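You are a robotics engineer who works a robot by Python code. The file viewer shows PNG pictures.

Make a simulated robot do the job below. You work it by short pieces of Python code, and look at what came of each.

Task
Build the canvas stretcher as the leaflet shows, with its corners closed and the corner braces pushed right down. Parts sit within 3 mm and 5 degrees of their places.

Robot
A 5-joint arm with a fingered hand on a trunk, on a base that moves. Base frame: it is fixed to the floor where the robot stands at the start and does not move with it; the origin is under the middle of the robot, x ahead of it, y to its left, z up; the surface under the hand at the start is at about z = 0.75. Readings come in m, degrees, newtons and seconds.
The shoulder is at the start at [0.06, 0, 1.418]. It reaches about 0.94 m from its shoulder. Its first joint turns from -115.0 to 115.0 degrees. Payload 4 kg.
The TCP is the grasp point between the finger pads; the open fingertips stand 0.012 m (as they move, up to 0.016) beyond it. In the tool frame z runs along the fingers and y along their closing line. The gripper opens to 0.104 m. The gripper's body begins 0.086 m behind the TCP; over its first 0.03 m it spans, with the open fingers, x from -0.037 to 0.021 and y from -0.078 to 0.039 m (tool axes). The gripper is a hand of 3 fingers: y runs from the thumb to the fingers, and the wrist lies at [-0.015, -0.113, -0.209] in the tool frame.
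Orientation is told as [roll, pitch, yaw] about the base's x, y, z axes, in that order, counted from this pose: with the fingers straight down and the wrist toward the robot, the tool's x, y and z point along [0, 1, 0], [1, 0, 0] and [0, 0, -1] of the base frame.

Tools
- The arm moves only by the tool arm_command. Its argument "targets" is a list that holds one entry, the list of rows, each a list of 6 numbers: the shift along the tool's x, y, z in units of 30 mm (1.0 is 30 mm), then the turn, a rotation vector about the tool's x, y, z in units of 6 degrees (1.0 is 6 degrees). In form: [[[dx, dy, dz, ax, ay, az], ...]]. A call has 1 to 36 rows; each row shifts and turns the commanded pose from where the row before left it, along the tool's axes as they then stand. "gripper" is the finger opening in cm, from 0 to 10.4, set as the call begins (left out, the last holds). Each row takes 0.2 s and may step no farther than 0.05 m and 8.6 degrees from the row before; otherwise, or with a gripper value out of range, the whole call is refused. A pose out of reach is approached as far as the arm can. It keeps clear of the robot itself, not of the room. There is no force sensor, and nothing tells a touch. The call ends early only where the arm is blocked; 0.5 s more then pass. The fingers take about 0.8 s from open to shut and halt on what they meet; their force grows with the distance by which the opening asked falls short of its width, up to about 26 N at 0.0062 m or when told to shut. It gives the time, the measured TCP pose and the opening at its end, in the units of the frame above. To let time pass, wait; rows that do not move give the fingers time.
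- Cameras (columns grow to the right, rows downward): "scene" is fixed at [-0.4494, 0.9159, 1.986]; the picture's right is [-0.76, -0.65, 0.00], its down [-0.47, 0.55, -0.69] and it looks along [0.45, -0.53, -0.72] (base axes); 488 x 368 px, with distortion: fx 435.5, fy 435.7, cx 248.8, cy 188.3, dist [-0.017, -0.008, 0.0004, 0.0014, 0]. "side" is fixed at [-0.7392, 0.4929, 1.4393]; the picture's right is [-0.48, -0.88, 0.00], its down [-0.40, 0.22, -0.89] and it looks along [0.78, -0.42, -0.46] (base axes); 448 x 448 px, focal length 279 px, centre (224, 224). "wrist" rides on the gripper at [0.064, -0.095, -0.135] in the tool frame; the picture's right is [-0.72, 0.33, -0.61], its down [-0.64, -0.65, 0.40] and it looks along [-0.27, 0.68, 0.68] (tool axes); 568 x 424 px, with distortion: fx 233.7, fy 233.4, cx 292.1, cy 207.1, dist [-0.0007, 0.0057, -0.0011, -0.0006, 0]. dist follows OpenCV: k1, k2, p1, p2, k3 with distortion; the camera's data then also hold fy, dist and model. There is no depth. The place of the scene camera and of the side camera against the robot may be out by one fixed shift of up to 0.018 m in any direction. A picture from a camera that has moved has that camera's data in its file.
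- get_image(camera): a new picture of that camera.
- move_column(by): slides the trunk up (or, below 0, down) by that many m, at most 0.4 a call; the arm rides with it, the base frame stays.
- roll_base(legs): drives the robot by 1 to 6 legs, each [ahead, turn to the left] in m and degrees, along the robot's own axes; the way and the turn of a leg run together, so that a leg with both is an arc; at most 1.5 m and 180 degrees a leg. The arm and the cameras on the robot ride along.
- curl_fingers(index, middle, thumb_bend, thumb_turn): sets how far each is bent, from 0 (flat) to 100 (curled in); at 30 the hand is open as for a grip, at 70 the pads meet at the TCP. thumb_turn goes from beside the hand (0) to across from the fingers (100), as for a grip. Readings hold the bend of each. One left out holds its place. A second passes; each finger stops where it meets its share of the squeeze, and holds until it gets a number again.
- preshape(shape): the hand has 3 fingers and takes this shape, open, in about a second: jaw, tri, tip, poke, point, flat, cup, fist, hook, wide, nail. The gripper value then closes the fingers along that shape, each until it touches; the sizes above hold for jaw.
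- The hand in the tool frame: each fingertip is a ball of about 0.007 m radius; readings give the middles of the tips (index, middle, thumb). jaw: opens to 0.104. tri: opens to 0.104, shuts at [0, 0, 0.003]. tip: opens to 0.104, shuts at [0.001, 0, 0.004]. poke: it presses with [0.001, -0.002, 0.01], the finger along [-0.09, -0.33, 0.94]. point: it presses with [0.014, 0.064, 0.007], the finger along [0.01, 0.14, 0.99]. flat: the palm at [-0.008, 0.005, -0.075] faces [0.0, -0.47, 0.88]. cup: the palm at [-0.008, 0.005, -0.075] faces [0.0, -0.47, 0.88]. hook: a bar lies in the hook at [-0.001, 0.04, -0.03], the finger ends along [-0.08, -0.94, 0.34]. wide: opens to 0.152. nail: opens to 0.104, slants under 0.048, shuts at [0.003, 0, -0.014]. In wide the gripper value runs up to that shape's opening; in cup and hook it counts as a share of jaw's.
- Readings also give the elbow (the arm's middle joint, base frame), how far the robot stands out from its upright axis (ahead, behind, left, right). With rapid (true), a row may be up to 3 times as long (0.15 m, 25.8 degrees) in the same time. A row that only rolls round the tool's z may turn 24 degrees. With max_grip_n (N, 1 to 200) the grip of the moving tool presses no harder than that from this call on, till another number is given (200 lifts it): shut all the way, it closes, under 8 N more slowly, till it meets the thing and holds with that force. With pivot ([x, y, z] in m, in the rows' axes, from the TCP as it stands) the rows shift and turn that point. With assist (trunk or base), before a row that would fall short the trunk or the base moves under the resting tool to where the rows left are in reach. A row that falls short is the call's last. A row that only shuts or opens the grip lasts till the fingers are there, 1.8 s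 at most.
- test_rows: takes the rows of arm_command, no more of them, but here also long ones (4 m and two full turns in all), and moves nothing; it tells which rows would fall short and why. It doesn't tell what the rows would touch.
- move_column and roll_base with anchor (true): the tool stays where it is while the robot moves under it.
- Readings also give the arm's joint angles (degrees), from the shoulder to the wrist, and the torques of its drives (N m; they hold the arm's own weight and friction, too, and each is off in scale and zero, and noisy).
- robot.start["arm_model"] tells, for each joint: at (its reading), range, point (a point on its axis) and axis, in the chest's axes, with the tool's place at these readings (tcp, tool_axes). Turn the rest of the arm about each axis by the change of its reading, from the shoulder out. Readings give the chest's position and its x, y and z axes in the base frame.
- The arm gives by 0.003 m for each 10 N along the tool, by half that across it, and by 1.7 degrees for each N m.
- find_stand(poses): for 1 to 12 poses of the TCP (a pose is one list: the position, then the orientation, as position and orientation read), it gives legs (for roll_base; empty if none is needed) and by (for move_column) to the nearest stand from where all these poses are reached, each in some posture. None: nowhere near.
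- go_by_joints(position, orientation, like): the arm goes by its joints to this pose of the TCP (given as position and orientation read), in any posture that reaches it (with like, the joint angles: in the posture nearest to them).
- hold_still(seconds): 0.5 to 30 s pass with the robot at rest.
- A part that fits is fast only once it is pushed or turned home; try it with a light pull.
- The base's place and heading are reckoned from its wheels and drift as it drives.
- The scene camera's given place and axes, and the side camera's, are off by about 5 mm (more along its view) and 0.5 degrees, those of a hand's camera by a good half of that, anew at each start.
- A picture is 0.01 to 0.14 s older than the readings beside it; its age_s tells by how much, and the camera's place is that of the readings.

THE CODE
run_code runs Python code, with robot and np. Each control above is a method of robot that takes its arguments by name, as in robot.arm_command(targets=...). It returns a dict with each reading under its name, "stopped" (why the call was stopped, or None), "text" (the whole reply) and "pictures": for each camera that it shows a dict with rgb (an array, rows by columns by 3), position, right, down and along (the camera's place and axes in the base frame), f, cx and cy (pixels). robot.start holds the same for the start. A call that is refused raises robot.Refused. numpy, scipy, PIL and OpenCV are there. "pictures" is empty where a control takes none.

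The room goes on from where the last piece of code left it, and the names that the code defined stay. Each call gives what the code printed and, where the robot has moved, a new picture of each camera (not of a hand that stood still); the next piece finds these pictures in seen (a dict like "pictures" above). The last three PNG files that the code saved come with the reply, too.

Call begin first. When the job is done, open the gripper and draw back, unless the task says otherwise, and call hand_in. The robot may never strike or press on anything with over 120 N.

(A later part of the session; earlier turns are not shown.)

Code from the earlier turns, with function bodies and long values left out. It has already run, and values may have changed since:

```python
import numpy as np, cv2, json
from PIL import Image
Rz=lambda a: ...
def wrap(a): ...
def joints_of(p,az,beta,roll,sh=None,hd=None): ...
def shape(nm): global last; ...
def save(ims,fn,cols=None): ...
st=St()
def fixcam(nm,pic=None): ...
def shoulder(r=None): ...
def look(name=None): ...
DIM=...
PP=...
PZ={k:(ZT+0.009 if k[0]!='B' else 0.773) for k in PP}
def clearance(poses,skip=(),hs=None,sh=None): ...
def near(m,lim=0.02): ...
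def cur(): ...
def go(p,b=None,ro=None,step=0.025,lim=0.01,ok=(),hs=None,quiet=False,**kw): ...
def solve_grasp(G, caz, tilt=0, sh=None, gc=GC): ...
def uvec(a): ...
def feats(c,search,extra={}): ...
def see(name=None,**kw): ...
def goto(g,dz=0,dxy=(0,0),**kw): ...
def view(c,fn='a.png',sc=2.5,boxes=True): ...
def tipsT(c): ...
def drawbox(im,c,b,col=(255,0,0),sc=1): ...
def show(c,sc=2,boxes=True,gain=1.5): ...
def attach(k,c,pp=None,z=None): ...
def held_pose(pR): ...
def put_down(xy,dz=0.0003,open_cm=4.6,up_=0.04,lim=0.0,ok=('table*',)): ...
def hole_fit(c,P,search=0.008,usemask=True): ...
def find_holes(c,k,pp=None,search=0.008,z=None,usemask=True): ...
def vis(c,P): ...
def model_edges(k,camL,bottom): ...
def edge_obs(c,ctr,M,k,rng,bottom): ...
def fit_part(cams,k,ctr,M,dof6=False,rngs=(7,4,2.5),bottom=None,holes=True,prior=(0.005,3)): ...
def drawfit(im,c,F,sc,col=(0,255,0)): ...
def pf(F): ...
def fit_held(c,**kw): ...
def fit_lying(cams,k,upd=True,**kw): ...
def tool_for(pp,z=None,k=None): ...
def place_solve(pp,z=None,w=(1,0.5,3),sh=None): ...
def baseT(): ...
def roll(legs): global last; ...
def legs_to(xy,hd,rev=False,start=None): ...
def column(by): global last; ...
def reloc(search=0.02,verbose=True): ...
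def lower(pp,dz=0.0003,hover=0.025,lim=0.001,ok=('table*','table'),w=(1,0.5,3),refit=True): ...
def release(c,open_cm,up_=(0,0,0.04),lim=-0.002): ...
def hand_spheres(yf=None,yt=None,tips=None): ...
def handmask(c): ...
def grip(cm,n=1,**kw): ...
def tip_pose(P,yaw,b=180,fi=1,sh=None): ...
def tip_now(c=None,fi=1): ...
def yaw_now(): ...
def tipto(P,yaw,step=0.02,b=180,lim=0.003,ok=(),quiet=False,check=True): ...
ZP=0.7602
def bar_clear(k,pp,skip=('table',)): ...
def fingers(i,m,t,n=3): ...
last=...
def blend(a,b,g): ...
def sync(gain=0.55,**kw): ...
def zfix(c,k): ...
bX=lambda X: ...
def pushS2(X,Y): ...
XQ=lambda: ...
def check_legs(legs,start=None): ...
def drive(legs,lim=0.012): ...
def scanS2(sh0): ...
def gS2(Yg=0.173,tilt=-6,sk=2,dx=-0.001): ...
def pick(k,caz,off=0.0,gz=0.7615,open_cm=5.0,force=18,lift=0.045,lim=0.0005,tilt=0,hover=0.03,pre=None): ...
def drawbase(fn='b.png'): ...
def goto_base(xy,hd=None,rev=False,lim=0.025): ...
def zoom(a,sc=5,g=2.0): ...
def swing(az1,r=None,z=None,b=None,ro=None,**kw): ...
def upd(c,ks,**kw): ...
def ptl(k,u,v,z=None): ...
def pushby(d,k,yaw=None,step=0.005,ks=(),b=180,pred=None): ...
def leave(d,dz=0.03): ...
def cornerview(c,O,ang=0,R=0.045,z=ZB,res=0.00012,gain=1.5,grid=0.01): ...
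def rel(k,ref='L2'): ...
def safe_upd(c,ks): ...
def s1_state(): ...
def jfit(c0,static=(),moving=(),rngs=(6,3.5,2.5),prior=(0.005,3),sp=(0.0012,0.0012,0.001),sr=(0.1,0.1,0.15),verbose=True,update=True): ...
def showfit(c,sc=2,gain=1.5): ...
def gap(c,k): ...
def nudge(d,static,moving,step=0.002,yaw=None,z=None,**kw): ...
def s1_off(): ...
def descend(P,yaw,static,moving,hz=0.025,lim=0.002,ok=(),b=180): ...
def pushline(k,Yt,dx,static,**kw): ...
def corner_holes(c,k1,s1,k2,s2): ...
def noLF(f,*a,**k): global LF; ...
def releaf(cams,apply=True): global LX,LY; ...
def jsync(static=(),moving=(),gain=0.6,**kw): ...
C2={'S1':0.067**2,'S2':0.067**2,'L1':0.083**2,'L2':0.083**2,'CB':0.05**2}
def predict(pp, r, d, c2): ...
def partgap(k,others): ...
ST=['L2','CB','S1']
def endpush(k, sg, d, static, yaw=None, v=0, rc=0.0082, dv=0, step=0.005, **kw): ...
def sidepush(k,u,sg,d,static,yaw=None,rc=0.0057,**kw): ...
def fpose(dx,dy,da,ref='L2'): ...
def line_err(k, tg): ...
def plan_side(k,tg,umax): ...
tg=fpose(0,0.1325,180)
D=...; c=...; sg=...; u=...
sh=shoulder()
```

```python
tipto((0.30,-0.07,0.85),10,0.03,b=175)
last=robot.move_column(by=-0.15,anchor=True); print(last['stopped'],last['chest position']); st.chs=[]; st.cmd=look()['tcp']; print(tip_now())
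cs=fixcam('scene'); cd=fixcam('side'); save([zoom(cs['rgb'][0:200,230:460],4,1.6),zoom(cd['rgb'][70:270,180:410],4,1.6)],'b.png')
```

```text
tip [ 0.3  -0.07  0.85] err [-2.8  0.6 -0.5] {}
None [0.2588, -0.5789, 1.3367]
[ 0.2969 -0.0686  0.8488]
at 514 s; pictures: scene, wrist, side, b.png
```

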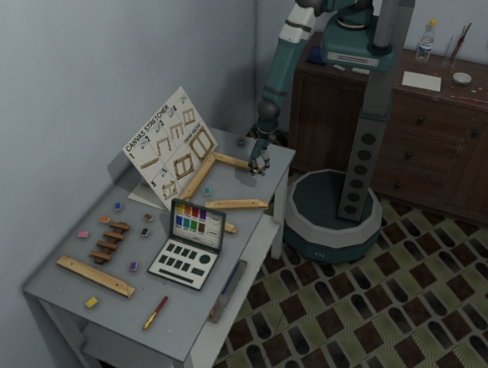

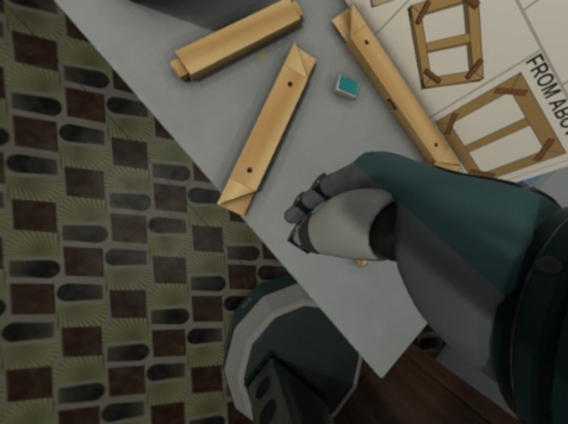

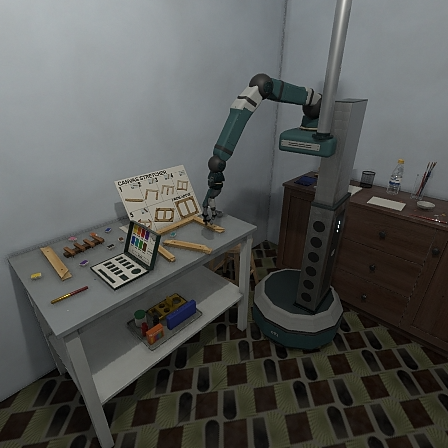

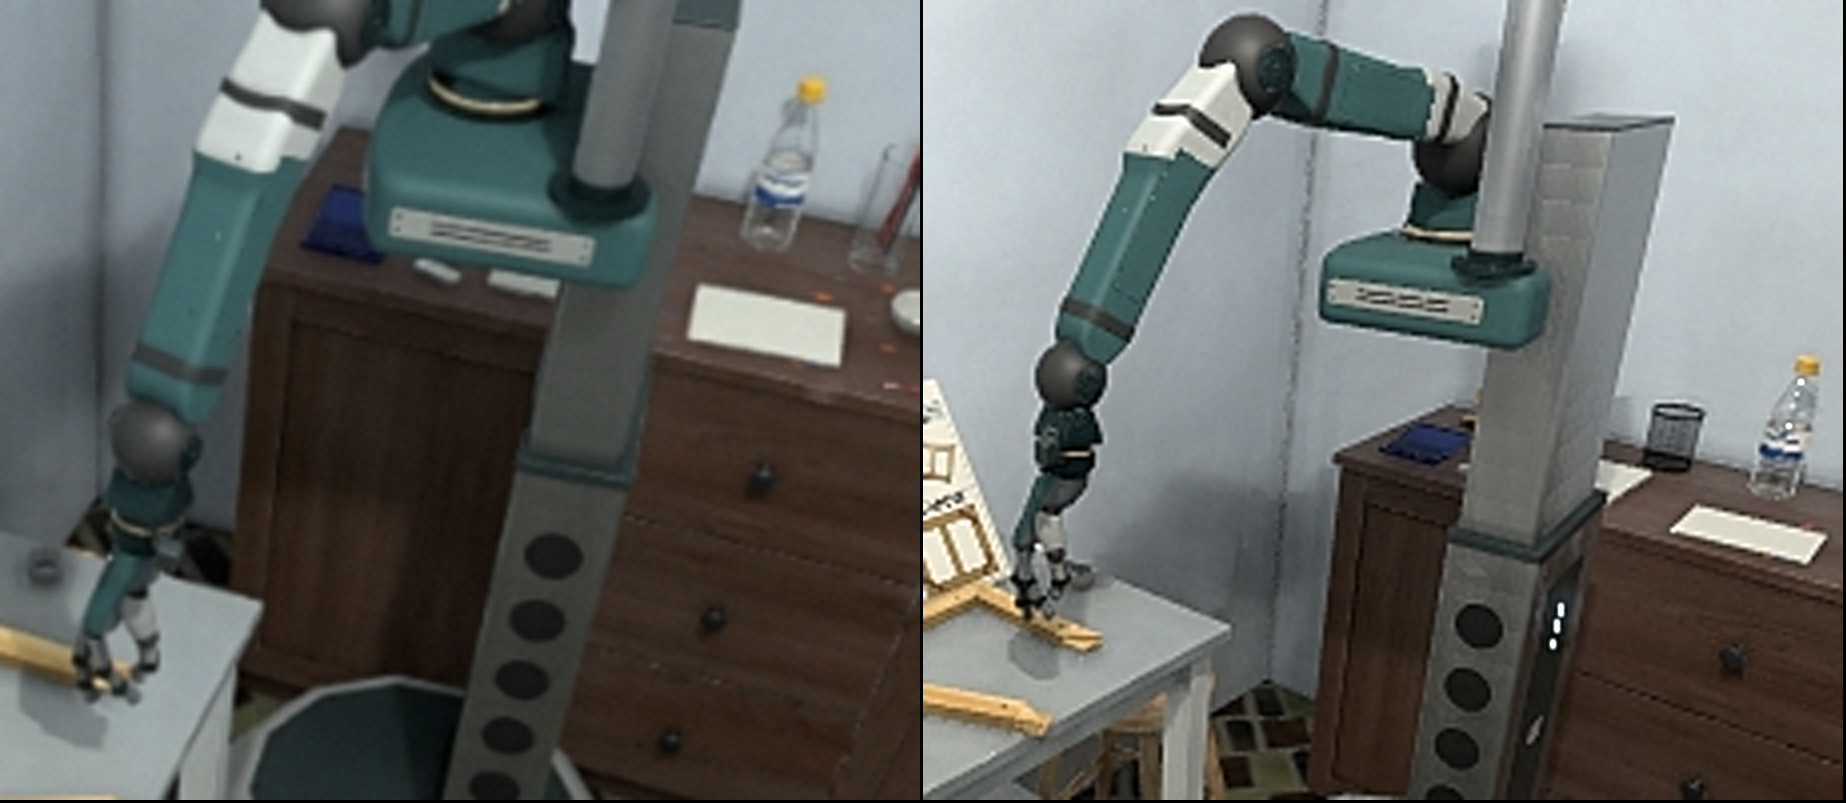

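```python
print(last['text'][:400]); print({k:v for k,v in last.items() if k not in('text','pictures')})
```

```text
clock: 514.2
position: [0.2515, 0.0004, 0.8959]
orientation: [5.4, 34.7, 31.0]
gripper_width: 0.0088
shape: fingers
bend: [46.0, 15.0, 100.0, 90.0]
fingertips: [[0.0066, 0.0383, 0.0039], [-0.0109, 0.0843, -0.0031], [-0.0006, 0.0235, -0.0137]]
joint angles: [-69.5, 69.6, 0.0, 80.8, 0.0, 24.6, 64.7]
joint torques: [-0.2, -21.15, -0.34, -4.46, 0.0, -0.11, 0.03]
elbow: [0.3019, -0.2249, 1.4207]
out of
{'stopped': None, 'clock': 514.2, 'position': [0.2515, 0.0004, 0.8959], 'orientation': [5.4, 34.7, 31.0], 'gripper_width': 0.0088, 'shape': 'fingers', 'bend': [46.0, 15.0, 100.0, 90.0], 'fingertips': [[0.0066, 0.0383, 0.0039], [-0.0109, 0.0843, -0.0031], [-0.0006, 0.0235, -0.0137]], 'joint angles': [-69.5, 69.6, 0.0, 80.8, 0.0, 24.6, 64.7], 'joint torques': [-0.2, -21.15, -0.34, -4.46, 0.0, -0.11, 0.03], 'elbow': [0.3019, -0.2249, 1.4207], 'out of reach, approached as far as the arm can': 'row 1', 'trunk travel left (down, up)': [-0.85, 0.14], 'robot x, y, heading': [0.2609, -0.5751, 23.1], 'stands out': [0.315, 0.286, 0.603, 0.326], 'chest position': [0.2588, -0.5789, 1.3367], 'chest axes': [[0.9196, 0.3929, 0.0], [-0.3929, 0.9196, -0.0003], [-0.0001, 0.0003, 1.0]]}
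at 514 s; pictures: none, as the robot has not moved
```

```python
def trunk_to(z,stepmax=0.14):
    while abs(z-shoulder()[2])>0.012:
        d=float(np.clip(z-shoulder()[2],-stepmax,stepmax)); p,b,ro=cur()
        if d<0: go(p+[0,0,-d],b,ro,step=0.03,quiet=True); column(d)
        else: column(d); p2,b,ro=cur(); go(p2-[0,0,d],b,ro,step=0.03,quiet=True)
        st.chs=[]; st.cmd=look()['tcp']
trunk_to(1.07)
c=jsync(ST,['S2']); print(shoulder(),tip_now(),c['dx'])
```

```text
chest z 1.1981 None
chest z 1.0693 None
cam [-0.3 -0.8  0.7] lm 14 | L2 n135 h2 m0.22; CB n89 h0 m0.14; S1 n0 h0 m9.00; S2 n118 h2 m0.17 (0.3270 0.0252 -154.43);
[ 0.1232 -0.6227  1.0693] [ 0.2989 -0.0671  0.8519] [-0.0003 -0.0008  0.0007  0.0004 -0.0004 -0.0043]
at 522 s; pictures: scene, wrist, side
```

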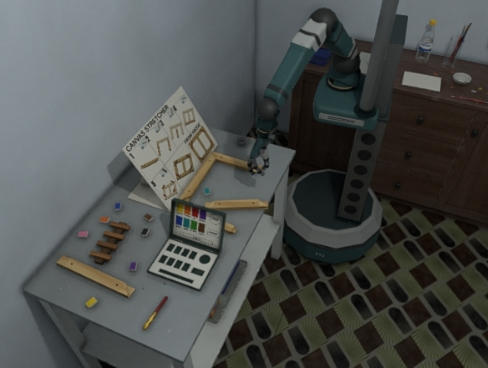

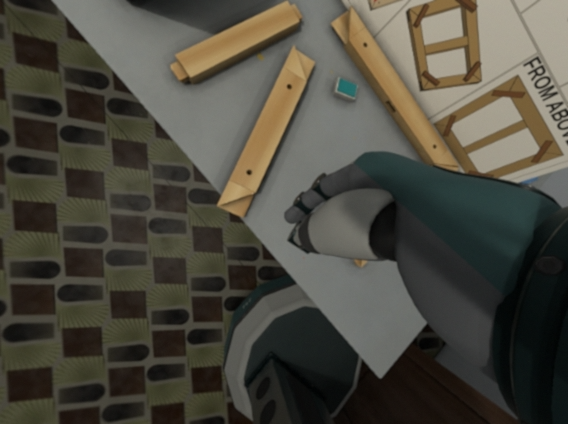

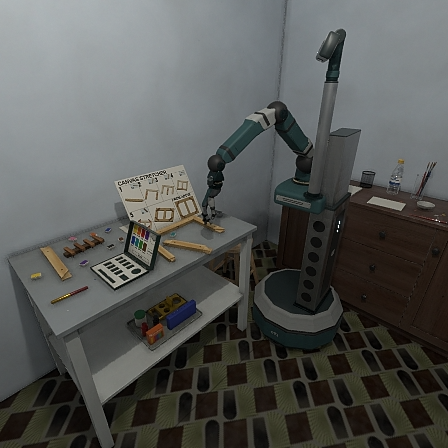

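```python
tg=fpose(0,0.1325,180); u,sg,D,dv,da=plan_side('S2',tg,0.075); print(u,sg,D)
c=descend(ptl('S2',u,0.031),10,ST,['S2'],b=176)
for i in range(6):
    u,sg,D,dv,da=plan_side('S2',tg,0.075); print('u %.4f D %.4f dv %.4f da %.2f'%(u,D,dv,np.degrees(da)),partgap('S2',['CB','teal']))
    if sg!=1 or PP['S2'][2]<-168: break
    c=sidepush('S2',u,1,min(0.011 if i else 0.005,D*0.6),ST,10,verbose=False)
leave(0.005*uvec(PP['S2'][2]+90),0.06); c=jsync(['L2','S1'],['S2','CB'])
save([showfit(c)],'b.png')
```

```text
0.03948562114326436 1 0.06467808686803721
cam [-0.7 -1.  -0.2] lm 6 | L2 n120 h2 m0.16; CB n54 h0 m0.08; S1 n0 h0 m9.00; S2 n100 h1 m0.12 (0.3267 0.0250 -154.39);
tip at [ 0.305  -0.0196  0.7603] [38.8 30.8  9.6]
u 0.0394 D 0.0648 dv -0.0482 da -24.23 {'CB': 0.0219, 'teal': 0.0399}
   now [   0.325     0.0284 -156.4622] vs pred [-0.2 -0.  -0.2] tip in part [39.2 23.5  9.8] bend 15.0
u 0.0391 D 0.0595 dv -0.0444 da -22.16 {'CB': 0.0221, 'teal': 0.0394}
   now [   0.3226    0.0353 -160.5455] vs pred [ 0.6 -0.8  0. ] tip in part [37.9 23.5 10. ] bend 15.0
u 0.0383 D 0.0491 dv -0.0370 da -18.08 {'CB': 0.0226, 'teal': 0.0383}
   now [   0.3197    0.043  -165.1478] vs pred [-0.4 -0.1 -0.6] tip in part [37.9 23.6 10. ] bend 15.0
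u 0.0366 D 0.0374 dv -0.0288 da -13.48 {'CB': 0.0235, 'teal': 0.0375}
   now [   0.3183    0.0513 -169.9267] vs pred [ 0.6  0.  -0.8] tip in part [36.4 23.7  9. ] bend 15.0
u 0.0335 D 0.0254 dv -0.0203 da -8.70 {'CB': 0.0244, 'teal': 0.0364}
cam [ 0.5 -3.9 -0.5] lm 9 | L2 n109 h1 m0.17; S1 n0 h0 m9.00; S2 n103 h2 m0.11 (0.3186 0.0498 -169.67); CB n94 h0 m0.13 (0.3719 0.1332 -4.34);
at 532 s; pictures: scene, wrist, side, b.png
```

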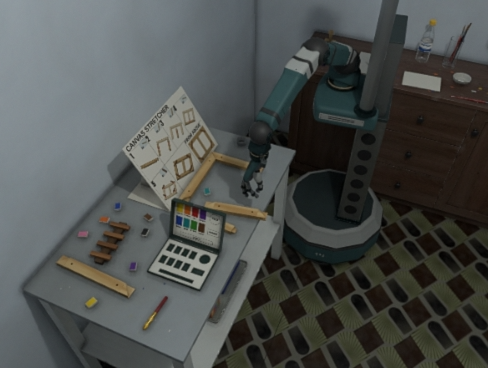

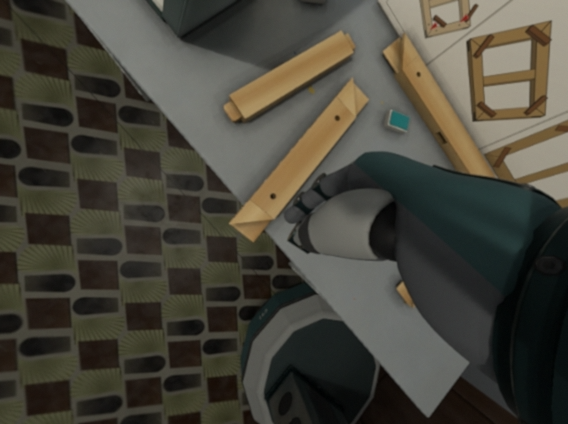

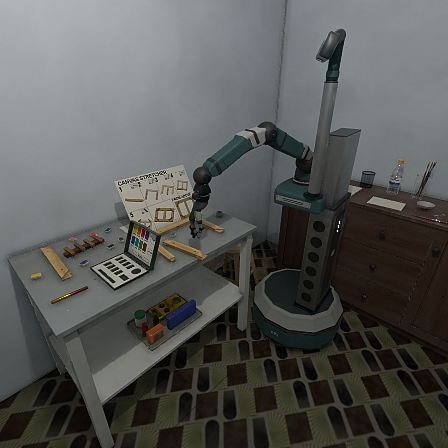

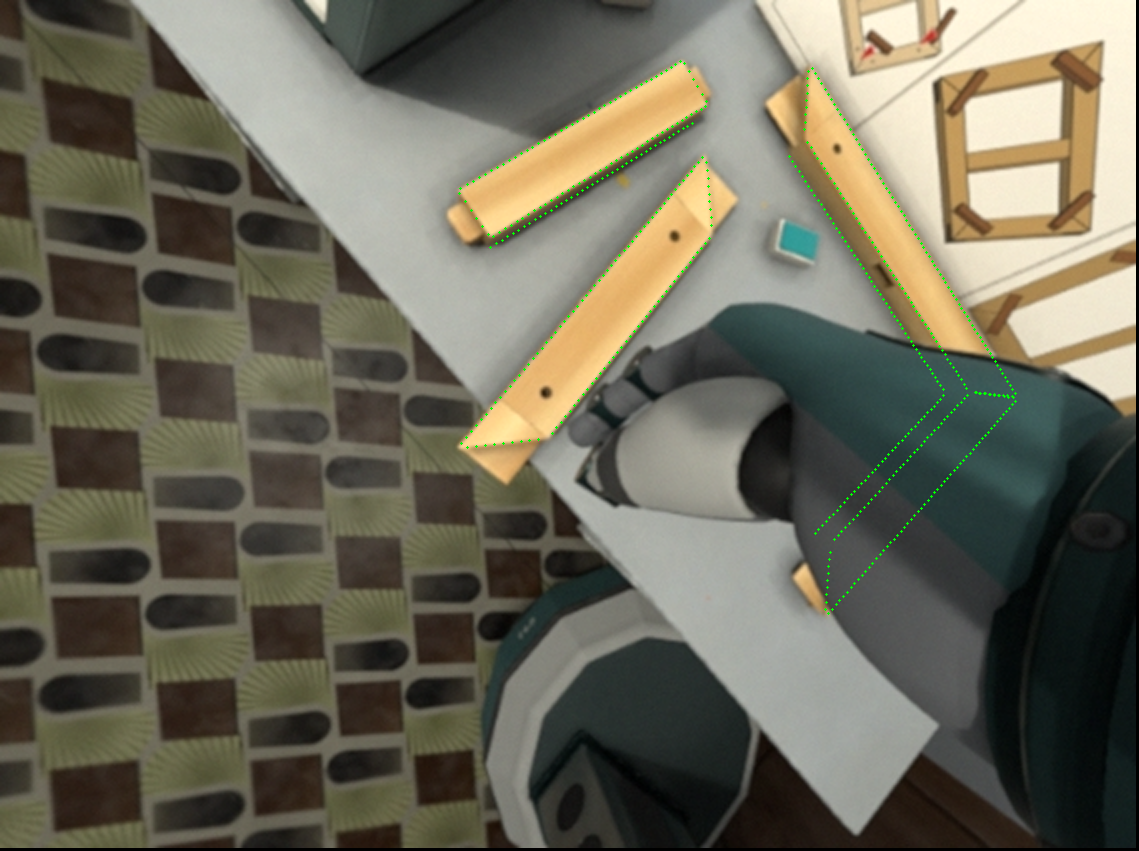

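```python
tipto((0.31,-0.03,0.85),40,0.03,b=165)
shape('jaw'); st.tips=None; grip(4.4)
G=ptl('CB',-0.01,0,0.7615); g=solve_grasp(G,PP['CB'][2]+90,0); print(g['q'],g['psi'],g['lean'])
for dz in(0,0.03,0.06): print(dz,near(clearance([(g['p']+[0,0,dz],g['R'])]),0.03), joints_of(g['p']+[0,0,dz],g['az'],g['b'],g['ro']))
```

```text
tip [ 0.31 -0.03  0.85] err [-0.4  2.4 -0. ] {}
[-66.5545  80.0803   0.      35.178    0.      26.5371 -16.8282] 13.362140844995679 -10.309536494326048
0 {'table': (0.0026, 'itip'), 'CB': (0.0071, 'itip'), 'S2': (0.0154, 'tip_j'), 'lid': (0.0201, 'imcp')} [-66.5545  80.0803   0.      35.178    0.      26.5371 -16.8282]
0.03 {'lid': (0.007, 'imcp'), 'CB': (0.0186, 'itip')} [-66.5545  76.1582   0.      37.9562   0.      27.681  -16.8282]
0.06 {'lid': (0.0015, 'iprox')} [-66.5545  72.8113   0.      39.5673   0.      29.4169 -16.8282]
at 536 s; pictures: scene, wrist, side
```

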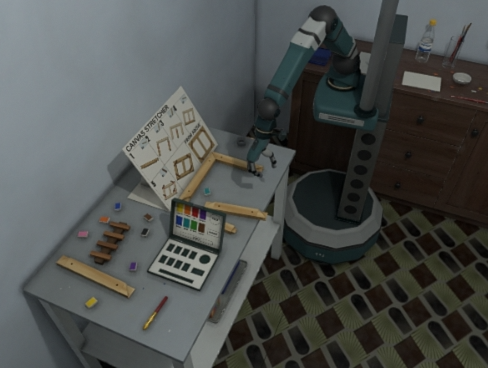

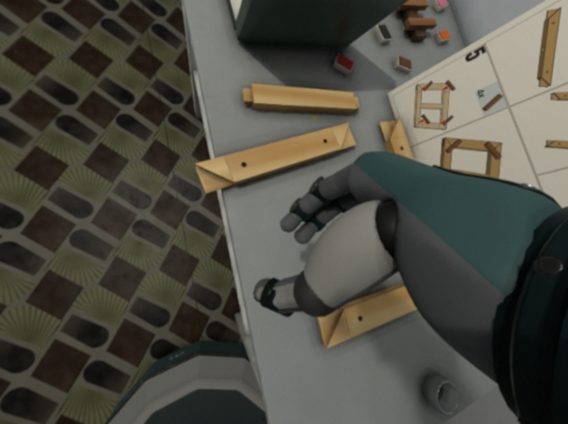

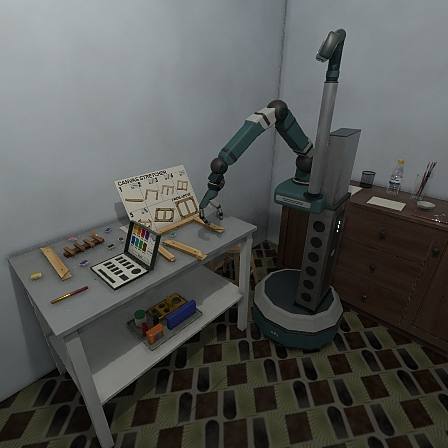

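```python
G=ptl('CB',-0.01,0,0.762); g=solve_grasp(G,PP['CB'][2]+90,-4)
for dz in(0,0.022,0.03): print(dz,near(clearance([(g['p']+[0,0,dz],g['R'])]),0.03))
goto(g,0.04,(-0.015,-0.05),lim=0.008); c=jsync(['L2','S2'],['CB'])
goto(g,0.024,(-0.003,-0.012),lim=0.005,step=0.012); c=jsync(['L2','S2'],['CB'])
cs=fixcam('side'); save([show(c,2),zoom(cs['rgb'][170:290,110:240],6,1.6)],'b.png')
```

```text
0 {'table': (0.0029, 'ttip'), 'CB': (0.0069, 'mtip'), 'S2': (0.0133, 'tip_j'), 'lid': (0.0239, 'imcp')}
0.022 {'CB': (0.0126, 'ttip'), 'lid': (0.0143, 'imcp'), 'table': (0.0249, 'ttip'), 'S2': (0.0252, 'ttip')}
0.03 {'lid': (0.0108, 'imcp'), 'CB': (0.0188, 'ttip'), 'S2': (0.0294, 'ttip')}
at [0.3452 0.0838 0.8053] b 137.7 ro -16.8 err mm [ 0.9  0.8 -1.3] deg [ 0.3 -0.4  0.3] w 0.0438 {}
cam [ 0.1 -2.2  0.7] lm 5 | L2 n39 h1 m0.13; S2 n86 h1 m0.08; CB n47 h0 m0.06 (0.3720 0.1336 -4.48);
at [0.3572 0.1218 0.7893] b 137.7 ro -16.8 err mm [-0.6  4.1  0.5] deg [ 0.3 -0.3  0.3] w 0.0438 {}
cam [ 0.7 -1.8  0.7] lm 4 | L2 n17 h0 m0.30; S2 n88 h1 m0.08; CB n56 h0 m0.10 (0.3723 0.1333 -4.34);
at 541 s; pictures: scene, wrist, side
```

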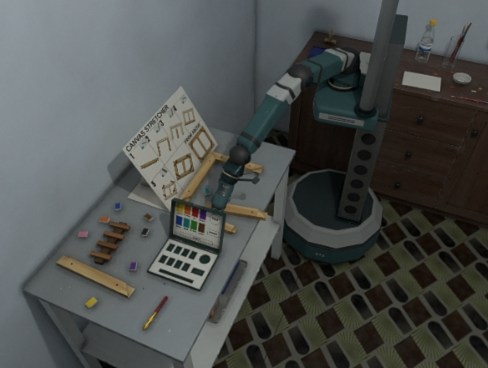

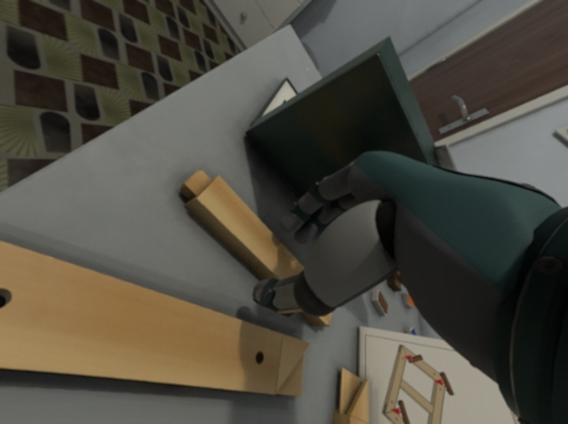

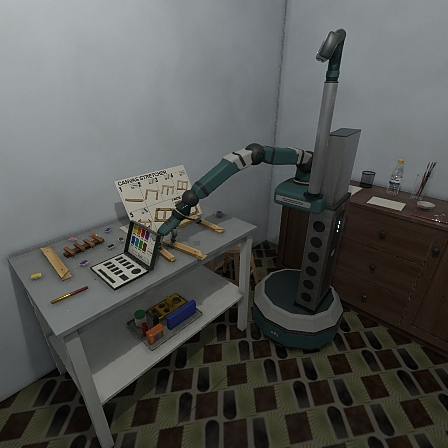

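```python
_save0=save
def save(ims,fn,cols=None):
    _save0(ims,fn,cols); im=Image.open(fn)
    if max(im.size)>1990: s=1990/max(im.size); im.resize((int(im.width*s),int(im.height*s)),Image.LANCZOS).save(fn)
G=ptl('CB',-0.01,0,0.762); g=solve_grasp(G,PP['CB'][2]+90,-4)
goto(g,0.016,(0,-0.001),lim=0.003,step=0.008); c=jsync(['L2','S2'],['CB']); print(np.round(c['err'],1))
goto(g,0.006,lim=0.002,step=0.005); c=jsync(['L2','S2'],['CB']); print(np.round(c['err'],1))
goto(g,0,lim=0.001,step=0.005); c=jsync(['L2','S2'],['CB']); print(np.round(c['err'],1),np.round(tipsT(c),4).tolist())
if np.abs(c['err']).max()>1.6: goto(g,0,step=0.008,lim=-0.002,quiet=True); c=jsync(['L2','S2'],['CB']); print('again',np.round(c['err'],1))
r=grip(1.4,max_grip_n=18); c=jsync(['L2','S2'],['CB']); print('w',r['gripper_width'],np.round(tipsT(c),4).tolist())
attach('CB',c); go(st.cmd[0]+[0,-0.002,0.014],step=0.007,lim=-0.004); go(st.cmd[0]+[0,-0.01,0.018],step=0.007,lim=0.002); c=jsync(['L2','S2']); F=fit_held(c,rngs=(10,6,3,2.5)); print('w',last['gripper_width'])
im=show(c,2); drawfit(im,c,F,2); save([im],'a.png')
```

```text
at [0.3607 0.1329 0.7813] b 137.7 ro -16.8 err mm [-0.2  2.9  0.9] deg [-0.1  0.2 -0.1] w 0.0438 {}
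cam [ 0.9 -2.7 -0.8] lm 2 | L2 n14 h0 m0.32; S2 n83 h1 m0.06; CB n57 h0 m0.10 (0.3720 0.1335 -4.39);
[-1.  -0.5  0.3]
at [0.3607 0.1339 0.7713] b 137.7 ro -16.8 err mm [0.7 3.6 0.3] deg [-0.1  0.1 -0.1] w 0.0438 {'CB': (0.0068, 'itip')}
cam [ 1.  -2.   0.2] lm 3 | L2 n12 h0 m0.33; S2 n54 h1 m0.12; CB n53 h0 m0.12 (0.3726 0.1331 -4.30);
[ 0.6  0.7 -1. ]
at [0.3607 0.1339 0.7653] b 137.7 ro -16.8 err mm [0.4 3.4 0.4] deg [-0.1  0.1 -0.1] w 0.0438 {'table': (0.0029, 'ttip'), 'CB': (0.0065, 'ttip')}
cam [ 1.6 -2.1 -0.1] lm 2 | L2 n10 h0 m0.33; S2 n53 h1 m0.09; CB n48 h0 m0.08 (0.3720 0.1334 -4.35);
[0.  0.7 0.3] [[0.3575, 0.1651, 0.7629], [0.3749, 0.1639, 0.7657], [0.3588, 0.1053, 0.7605]]
cam [ 1.7 -2.1 -0.2] lm 2 | L2 n10 h0 m0.33; S2 n53 h1 m0.09; CB n49 h0 m0.17 (0.3720 0.1329 -5.52);
w 0.024 [[0.3579, 0.1534, 0.7621], [0.3733, 0.1524, 0.764], [0.3596, 0.1151, 0.7608]]
at [0.3607 0.1325 0.7794] b 137.7 ro -16.7 err mm [-0.1  2.7 -0.4] deg [-0.1  0.1 -0. ] w 0.024 {'table*': (0.0017, 'held'), 'table': (0.0053, 'ttip')}
at [0.3607 0.1225 0.7974] b 137.7 ro -16.7 err mm [ 0.6  1.5 -0.3] deg [-0.1 -0.1  0.1] w 0.024 {}
cam [-0.  -1.8 -0.6] lm 4 | L2 n19 h0 m0.31; S2 n86 h1 m0.08;
CB [0.3727 0.1198 0.7924] ang -5.98 tilt [0.74 1.21] n 77 0 med 0.07 sd [0.18 0.27 0.32 0.31 0.23 0.19]
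w 0.024
at 547 s; pictures: scene, wrist, side, a.png
```

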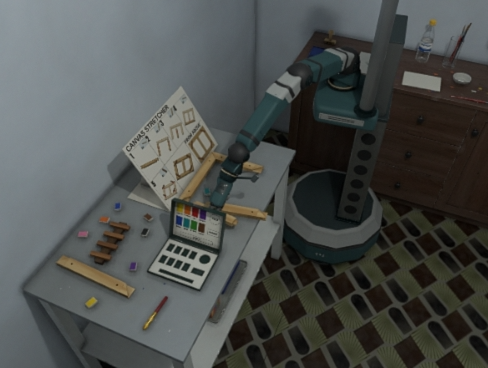

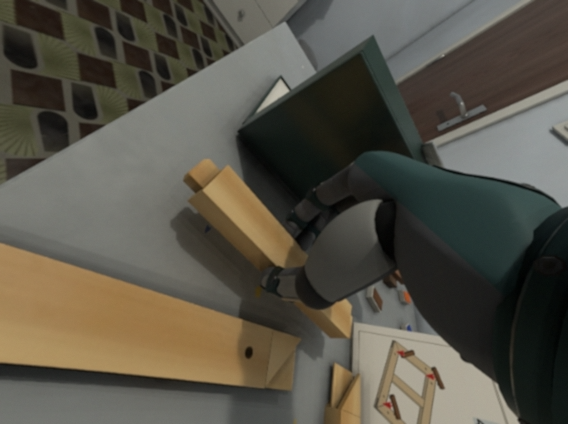

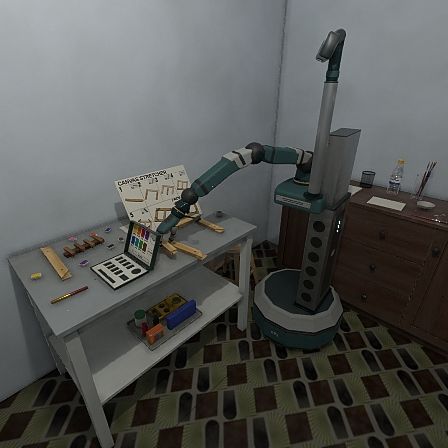

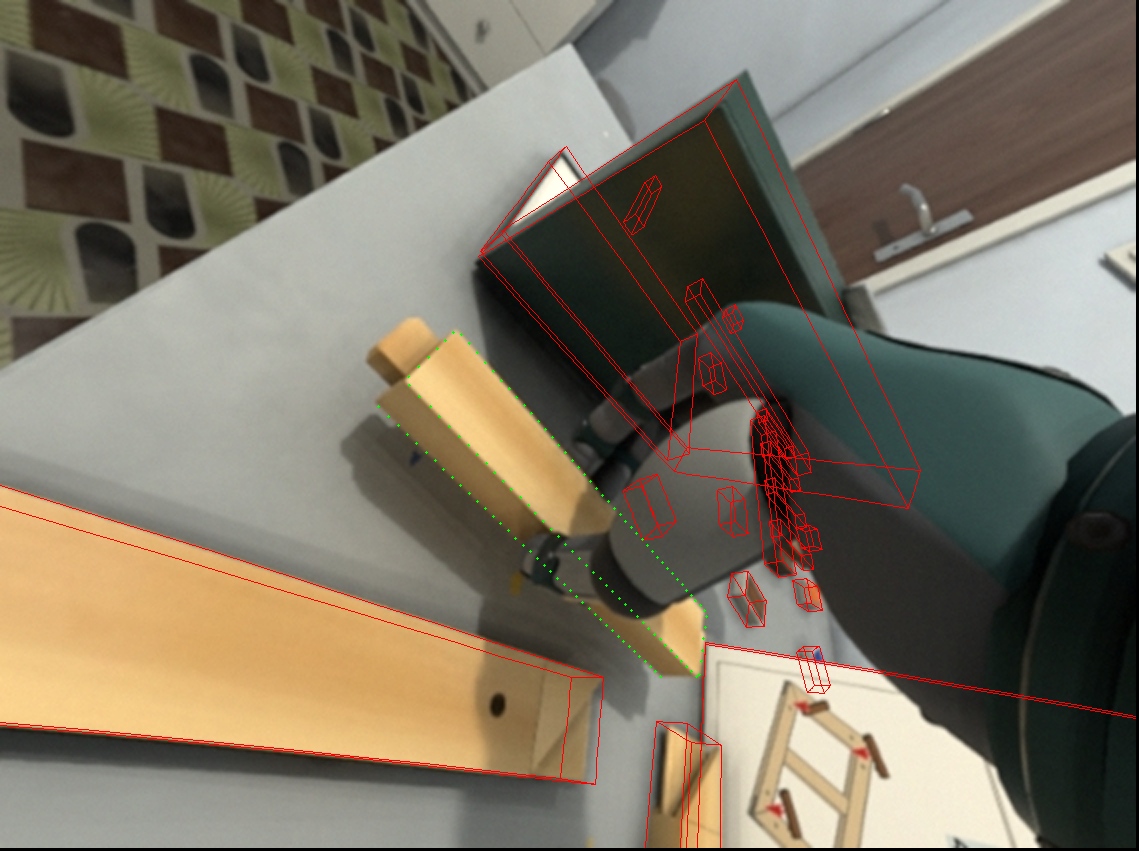

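```python
def natural(xy,a0):
    g=place_solve((xy[0],xy[1],a0),w=(1,1,1e-4)); return a0+g['err'][2]
go(st.cmd[0]+[-0.015,-0.05,0.012],step=0.015,lim=0.005)
xy=(0.325,-0.0635); a=natural(xy,-7); print(a)
g=place_solve((*xy,a)); goto(g,0.04); c=jsync(['L2','S2','S1']); fit_held(c); a=natural(xy,a); print(a)
_sync0=sync
def lower(pp,static,dz=0.0003,hover=0.02,lim=0.001,ok=('table*','table'),w=(1,0.5,3)):
    k=st.held[0]; g=place_solve(pp,PZ[k]+dz,w); print('orient err',np.round(g['err'],2),g['q'])
    goto(g,hover,step=0.015,lim=lim,ok=ok,quiet=True); c=jsync(static); fit_held(c); g=place_solve(pp,PZ[k]+dz,w)
    goto(g,0.006,step=0.006,lim=lim,ok=ok,quiet=True); c=jsync(static); print('over',np.round(c['err'],1),held_pose(c['tcp']))
    goto(g,0,step=0.003,lim=lim,ok=ok,quiet=True); c=jsync(static); fit_held(c)
    ctr,an,tl=held_pose(c['tcp']); print('down',np.round(c['err'],1),ctr,an,tl); return c
c=lower((*xy,a),['L2','S2','S1'])
```

```text
at [0.3461 0.072  0.8094] b 137.7 ro -16.9 err mm [-1.1  3.7  0.6] deg [ 0.1 -0.   0.1] w 0.0244 {}
-7.585639325216077
at [ 0.3138 -0.0612  0.8048] b 139.0 ro -16.3 err mm [0.6 4.  0.4] deg [ 0.1 -0.1 -0.1] w 0.0247 {}
cam [ 1.1 -2.8 -0.8] lm 3 | L2 n65 h0 m0.33; S2 n71 h1 m0.06; S1 n0 h0 m9.00;
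CB [ 0.3258 -0.0607  0.7993] ang -6.92 tilt [0.17 0.19] n 78 0 med 0.10 sd [0.2  0.26 0.34 0.3  0.23 0.19]
-6.869784994944422
orient err [0. 0. 0.] [-65.0948  47.7067   0.     106.1625   0.     -14.9436 -16.3152]
cam [ 1.6 -0.8 -0.7] lm 2 | L2 n69 h0 m0.19; S2 n68 h1 m0.08; S1 n0 h0 m9.00;
CB [ 0.3256 -0.0623  0.7792] ang -6.83 tilt [ 0.02 -0.6 ] n 77 0 med 0.10 sd [0.19 0.25 0.33 0.3  0.22 0.18]
cam [ 2.1 -2.1 -0.6] lm 2 | L2 n69 h0 m0.26; S2 n67 h1 m0.08; S1 n0 h0 m9.00;
over [-0.7 -0.8  1.6] (array([ 0.3243, -0.0644,  0.7676]), np.float64(-7.290989444680657), array([-0.3282, -0.257 ]))
cam [ 0.3 -1.8 -0.3] lm 2 | L2 n67 h0 m0.26; S2 n66 h1 m0.08; S1 n0 h0 m9.00;
CB [ 0.3256 -0.064   0.7609] ang -6.95 tilt [0.35 0.33] n 76 0 med 0.11 sd [0.19 0.28 0.34 0.31 0.23 0.2 ]
down [ 0.4 -0.9  1.2] [ 0.3256 -0.064   0.7609] -6.943754437737512 [0.35   0.3328]
at 553 s; pictures: scene, wrist, side
```

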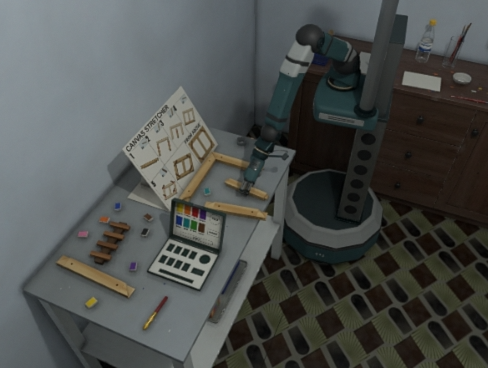

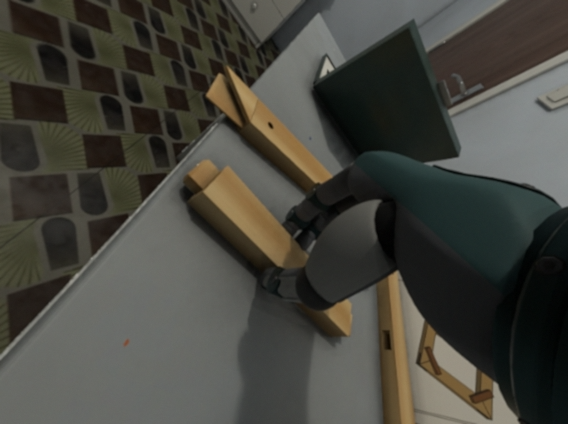

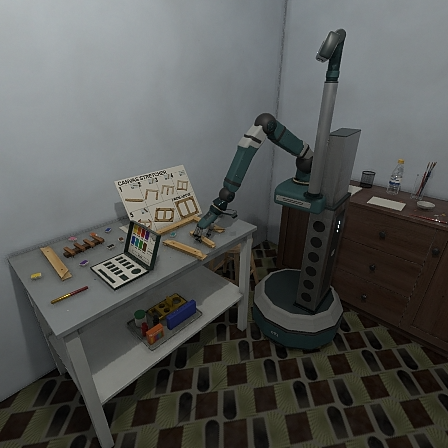

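```python
go(st.cmd[0]-[0,0,0.001],lim=-0.004,quiet=True); c=jsync(['L2','S2'])
c=release(c,4.4,(0,0,0.06)); c=jsync(['L2','S2','S1'],['CB'])
go(st.cmd[0]+[0,-0.1,0.06],quiet=True)
column(0.27); st.chs=[]; st.cmd=look()['tcp']; p,b,ro=cur(); go([p[0],p[1],1.0],150,0)
swing(5,0.42,1.0,quiet=True)
for lg in([(-0.06,0)],[(0,-15)],[(-0.135,0)]):
    print(check_legs(lg)); roll(lg)
    if last['stopped']: break
```

```text
cam [ 0.  -1.9 -1.5] lm 2 | L2 n65 h0 m0.22; S2 n66 h1 m0.09;
at [ 0.3133 -0.0622  0.8249] b 138.3 ro -16.3 err mm [1.8 0.9 2.2] deg [-0.1 -0.1 -0.2] w 0.0431 {'table': (0.0052, 'ttip'), 'CB': (0.0062, 'ttip')}
cam [ 1.3 -2.7 -0.1] lm 3 | L2 n61 h0 m0.13; S2 n73 h1 m0.08; S1 n0 h0 m9.00; CB n69 h0 m0.06 (0.3246 -0.0649 -5.84);
chest z 1.339 None
at [ 0.3139 -0.1614  1.    ] b 150.0 ro 0.0 err mm [-0.  -0.6  3.3] deg [-0.3  0.3 -0.2] w 0.0431 {}
({'base-FR': 0.053, 'base-dresser': 0.055}, array([ 0.002, -0.637]), np.float64(5.7))
base [ 0.002 -0.637] 5.7
({'base-dresser': 0.055}, array([ 0.002, -0.637]), np.float64(-9.3))
base [ 0.003 -0.636] -9.1
({'base-dresser': 0.059}, array([-0.131, -0.615]), np.float64(-9.1))
base [-0.133 -0.614] -9.4
at 574 s; pictures: scene, wrist, side
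```

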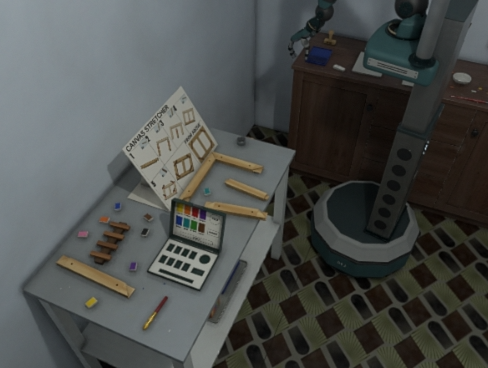

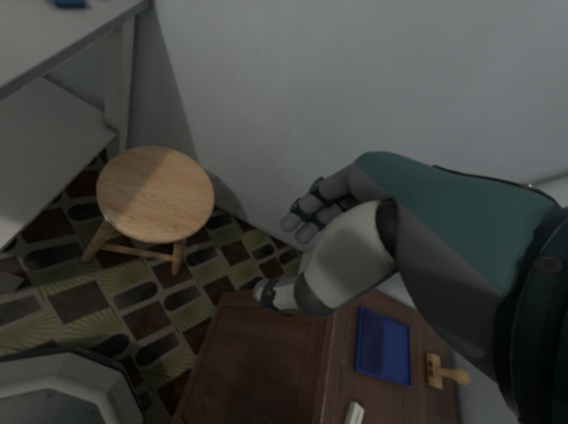

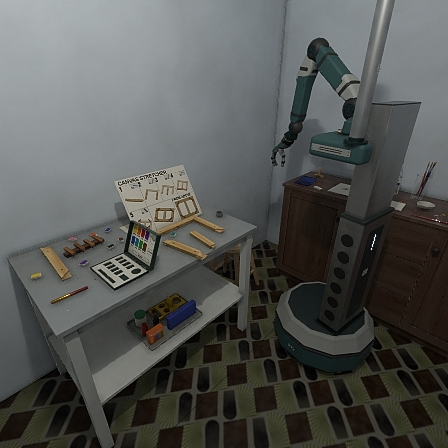

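```python
goto_base((-0.135,-0.05),0,False)
go([0.34,-0.05,0.90],150,0); c=reloc(0.03); print(baseT())
fingers(46,15,100)
tipto((0.36,-0.10,0.86),-20,0.03); c=jsync(['L2'],['S1','S2','CB']); save([showfit(c)],'b.png')
```

```text
plan [[0.0, 99.618], [0.564, 0.0], [0.0, -90.235]] ({}, array([-0.135, -0.05 ]), np.float64(-0.0))
base [-0.131 -0.613] 91.0
base [-0.14  -0.049] 90.9
base [-0.139 -0.048] -1.5
at [ 0.34 -0.05  0.9 ] b 150.0 ro 0.0 err mm [-0.6 -0.1 -0.7] deg [ 0.1  0.1 -0.1] w 0.0431 {}
reloc [ 8.5  3.7 -1.5] [ 0.07 -0.09  0.28] 35 0.1
reloc [-0.1  0.  -1.4] [ 0.06 -0.09 -0.  ] 34 0.09
(array([-0.1311, -0.0467]), np.float64(-1.1633042905543807))
[46.0, 15.0, 100.0, 90.0] [[0.0064, 0.0393, 0.0035], [-0.012, 0.0844, -0.0031], [-0.0027, 0.0229, -0.013]] [0.0264 0.0483 0.0034]
tip [ 0.36 -0.1   0.86] err [-0.6  0.9  1.1] {}
cam [ 0.1 -2.8  0.5] lm 9 | L2 n135 h2 m0.15; S1 n41 h1 m0.17 (0.4274 -0.1885 -0.10); S2 n118 h2 m0.19 (0.3184 0.0508 -169.84); CB n94 h0 m0.06 (0.3237 -0.0638 -6.01);
at 594 s; pictures: scene, wrist, side, b.png
```

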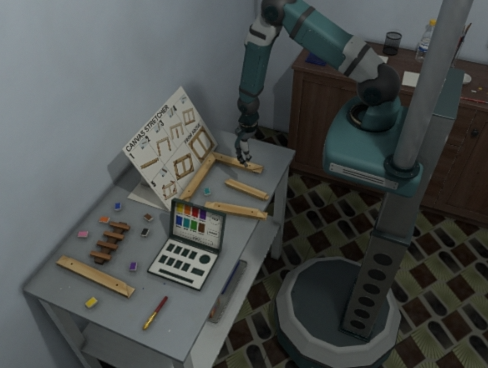

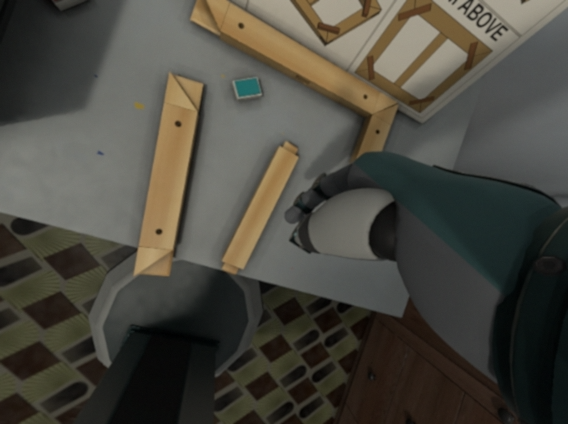

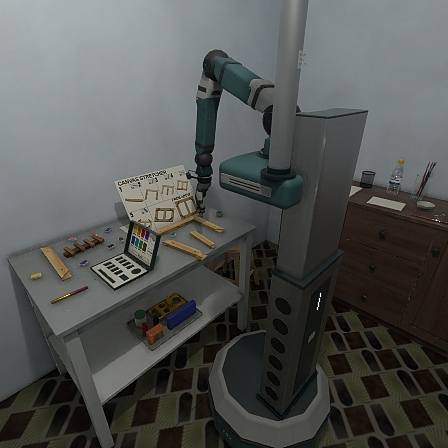

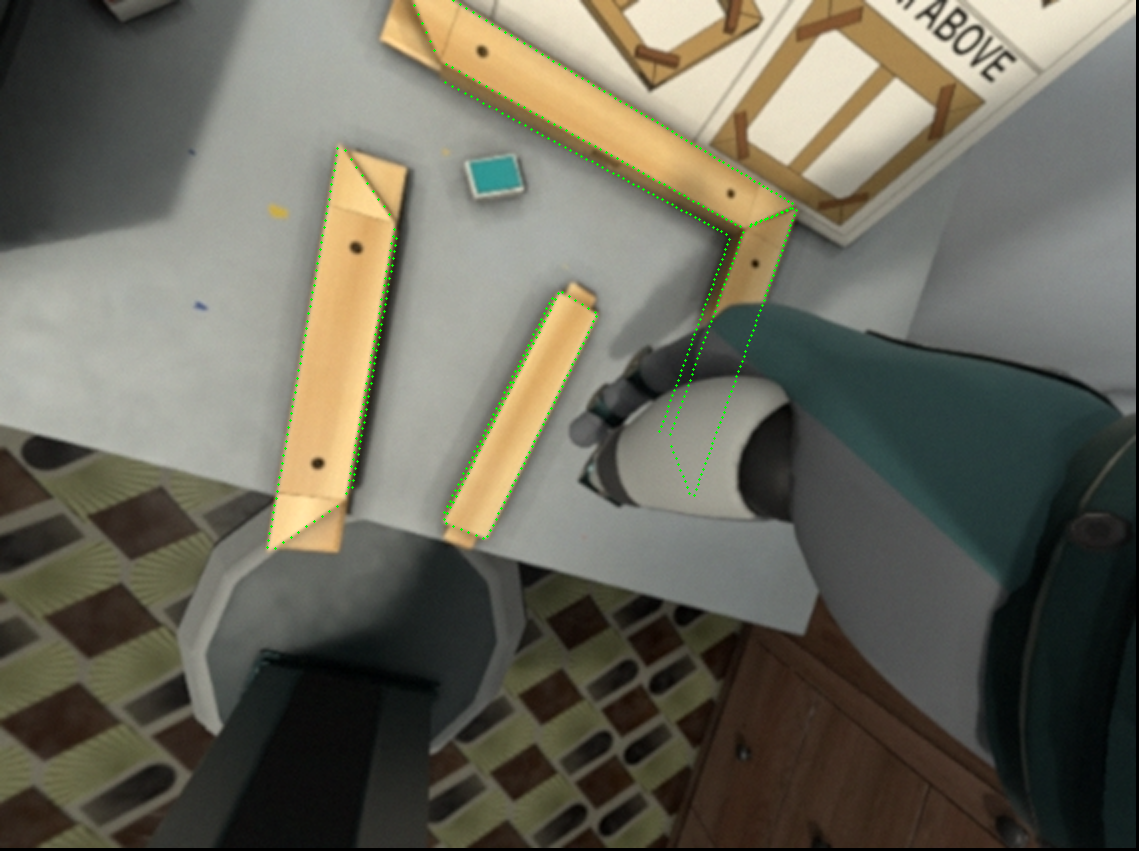

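```python
def s2_off():
    dx,dy,a=rel('S2'); a=wrap(a-180); s=np.sin(np.radians(a)); return (-0.102-dx)*1000,((dy+0.102*s)-0.132)*1000,((dy-0.102*s)-0.132)*1000,a
def s2_state(): print('S2 rel: to go %.1f mm; outward offset far %.1f near %.1f mm; ang %.2f'%s2_off())
ST=['L2','CB']
tg=fpose(0,0.1325,180); u,sg,D,dv,da=plan_side('S2',tg,0.075); print(u,sg,D)
c=descend(ptl('S2',u,0.031),-10,ST,['S2'])
for i in range(8):
    u,sg,D,dv,da=plan_side('S2',tg,0.075); print('u %.4f D %.4f dv %.4f da %.2f'%(u,D,dv,np.degrees(da))); s2_state()
    if sg!=1 or D<0.001: break
    c=sidepush('S2',u,1,min(0.009 if i else 0.004,D*0.7),ST,-10,verbose=False)
save([showfit(c)],'b.png')
```

```text
0.033007525249192766 1 0.025899236272807297
cam [-0.9 -2.7 -0.3] lm 4 | L2 n105 h1 m0.20; CB n17 h0 m0.26; S2 n97 h1 m0.06 (0.3189 0.0499 -169.83);
tip at [0.2927 0.0128 0.7589] [32.3 31.8  8.2]
u 0.0316 D 0.0266 dv -0.0218 da -8.79
S2 rel: to go 101.5 mm; outward offset far -5.6 near -36.8 mm; ang 8.79
   now [   0.3184    0.0534 -171.4332] vs pred [ 0.1  0.3 -0.3] tip in part [31.1 25.   9.9] bend 15.0
u 0.0309 D 0.0221 dv -0.0182 da -7.19
S2 rel: to go 101.9 mm; outward offset far -4.9 near -30.5 mm; ang 7.19
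   now [   0.3175    0.0621 -176.6633] vs pred [-0.   1.4 -2.3] tip in part [30.6 24.9 10.1] bend 15.0
u 0.0163 D 0.0100 dv -0.0094 da -1.96
S2 rel: to go 102.6 mm; outward offset far -5.5 near -12.4 mm; ang 1.96
   now [   0.3169    0.0693 -179.2157] vs pred [-0.3  0.6 -1.2] tip in part [15.9 24.7 10.5] bend 15.0
u -0.0205 D 0.0025 dv -0.0023 da 0.59
S2 rel: to go 103.1 mm; outward offset far -2.8 near -0.7 mm; ang -0.59
   now [   0.3168    0.0725 -178.4155] vs pred [-0.1  1.6  0.4] tip in part [-20.6  24.9   8.4] bend 15.0
u -0.0177 D 0.0010 dv 0.0009 da -0.21
S2 rel: to go 103.1 mm; outward offset far 1.8 near 1.1 mm; ang 0.21
at 606 s; pictures: scene, wrist, side, b.png
```

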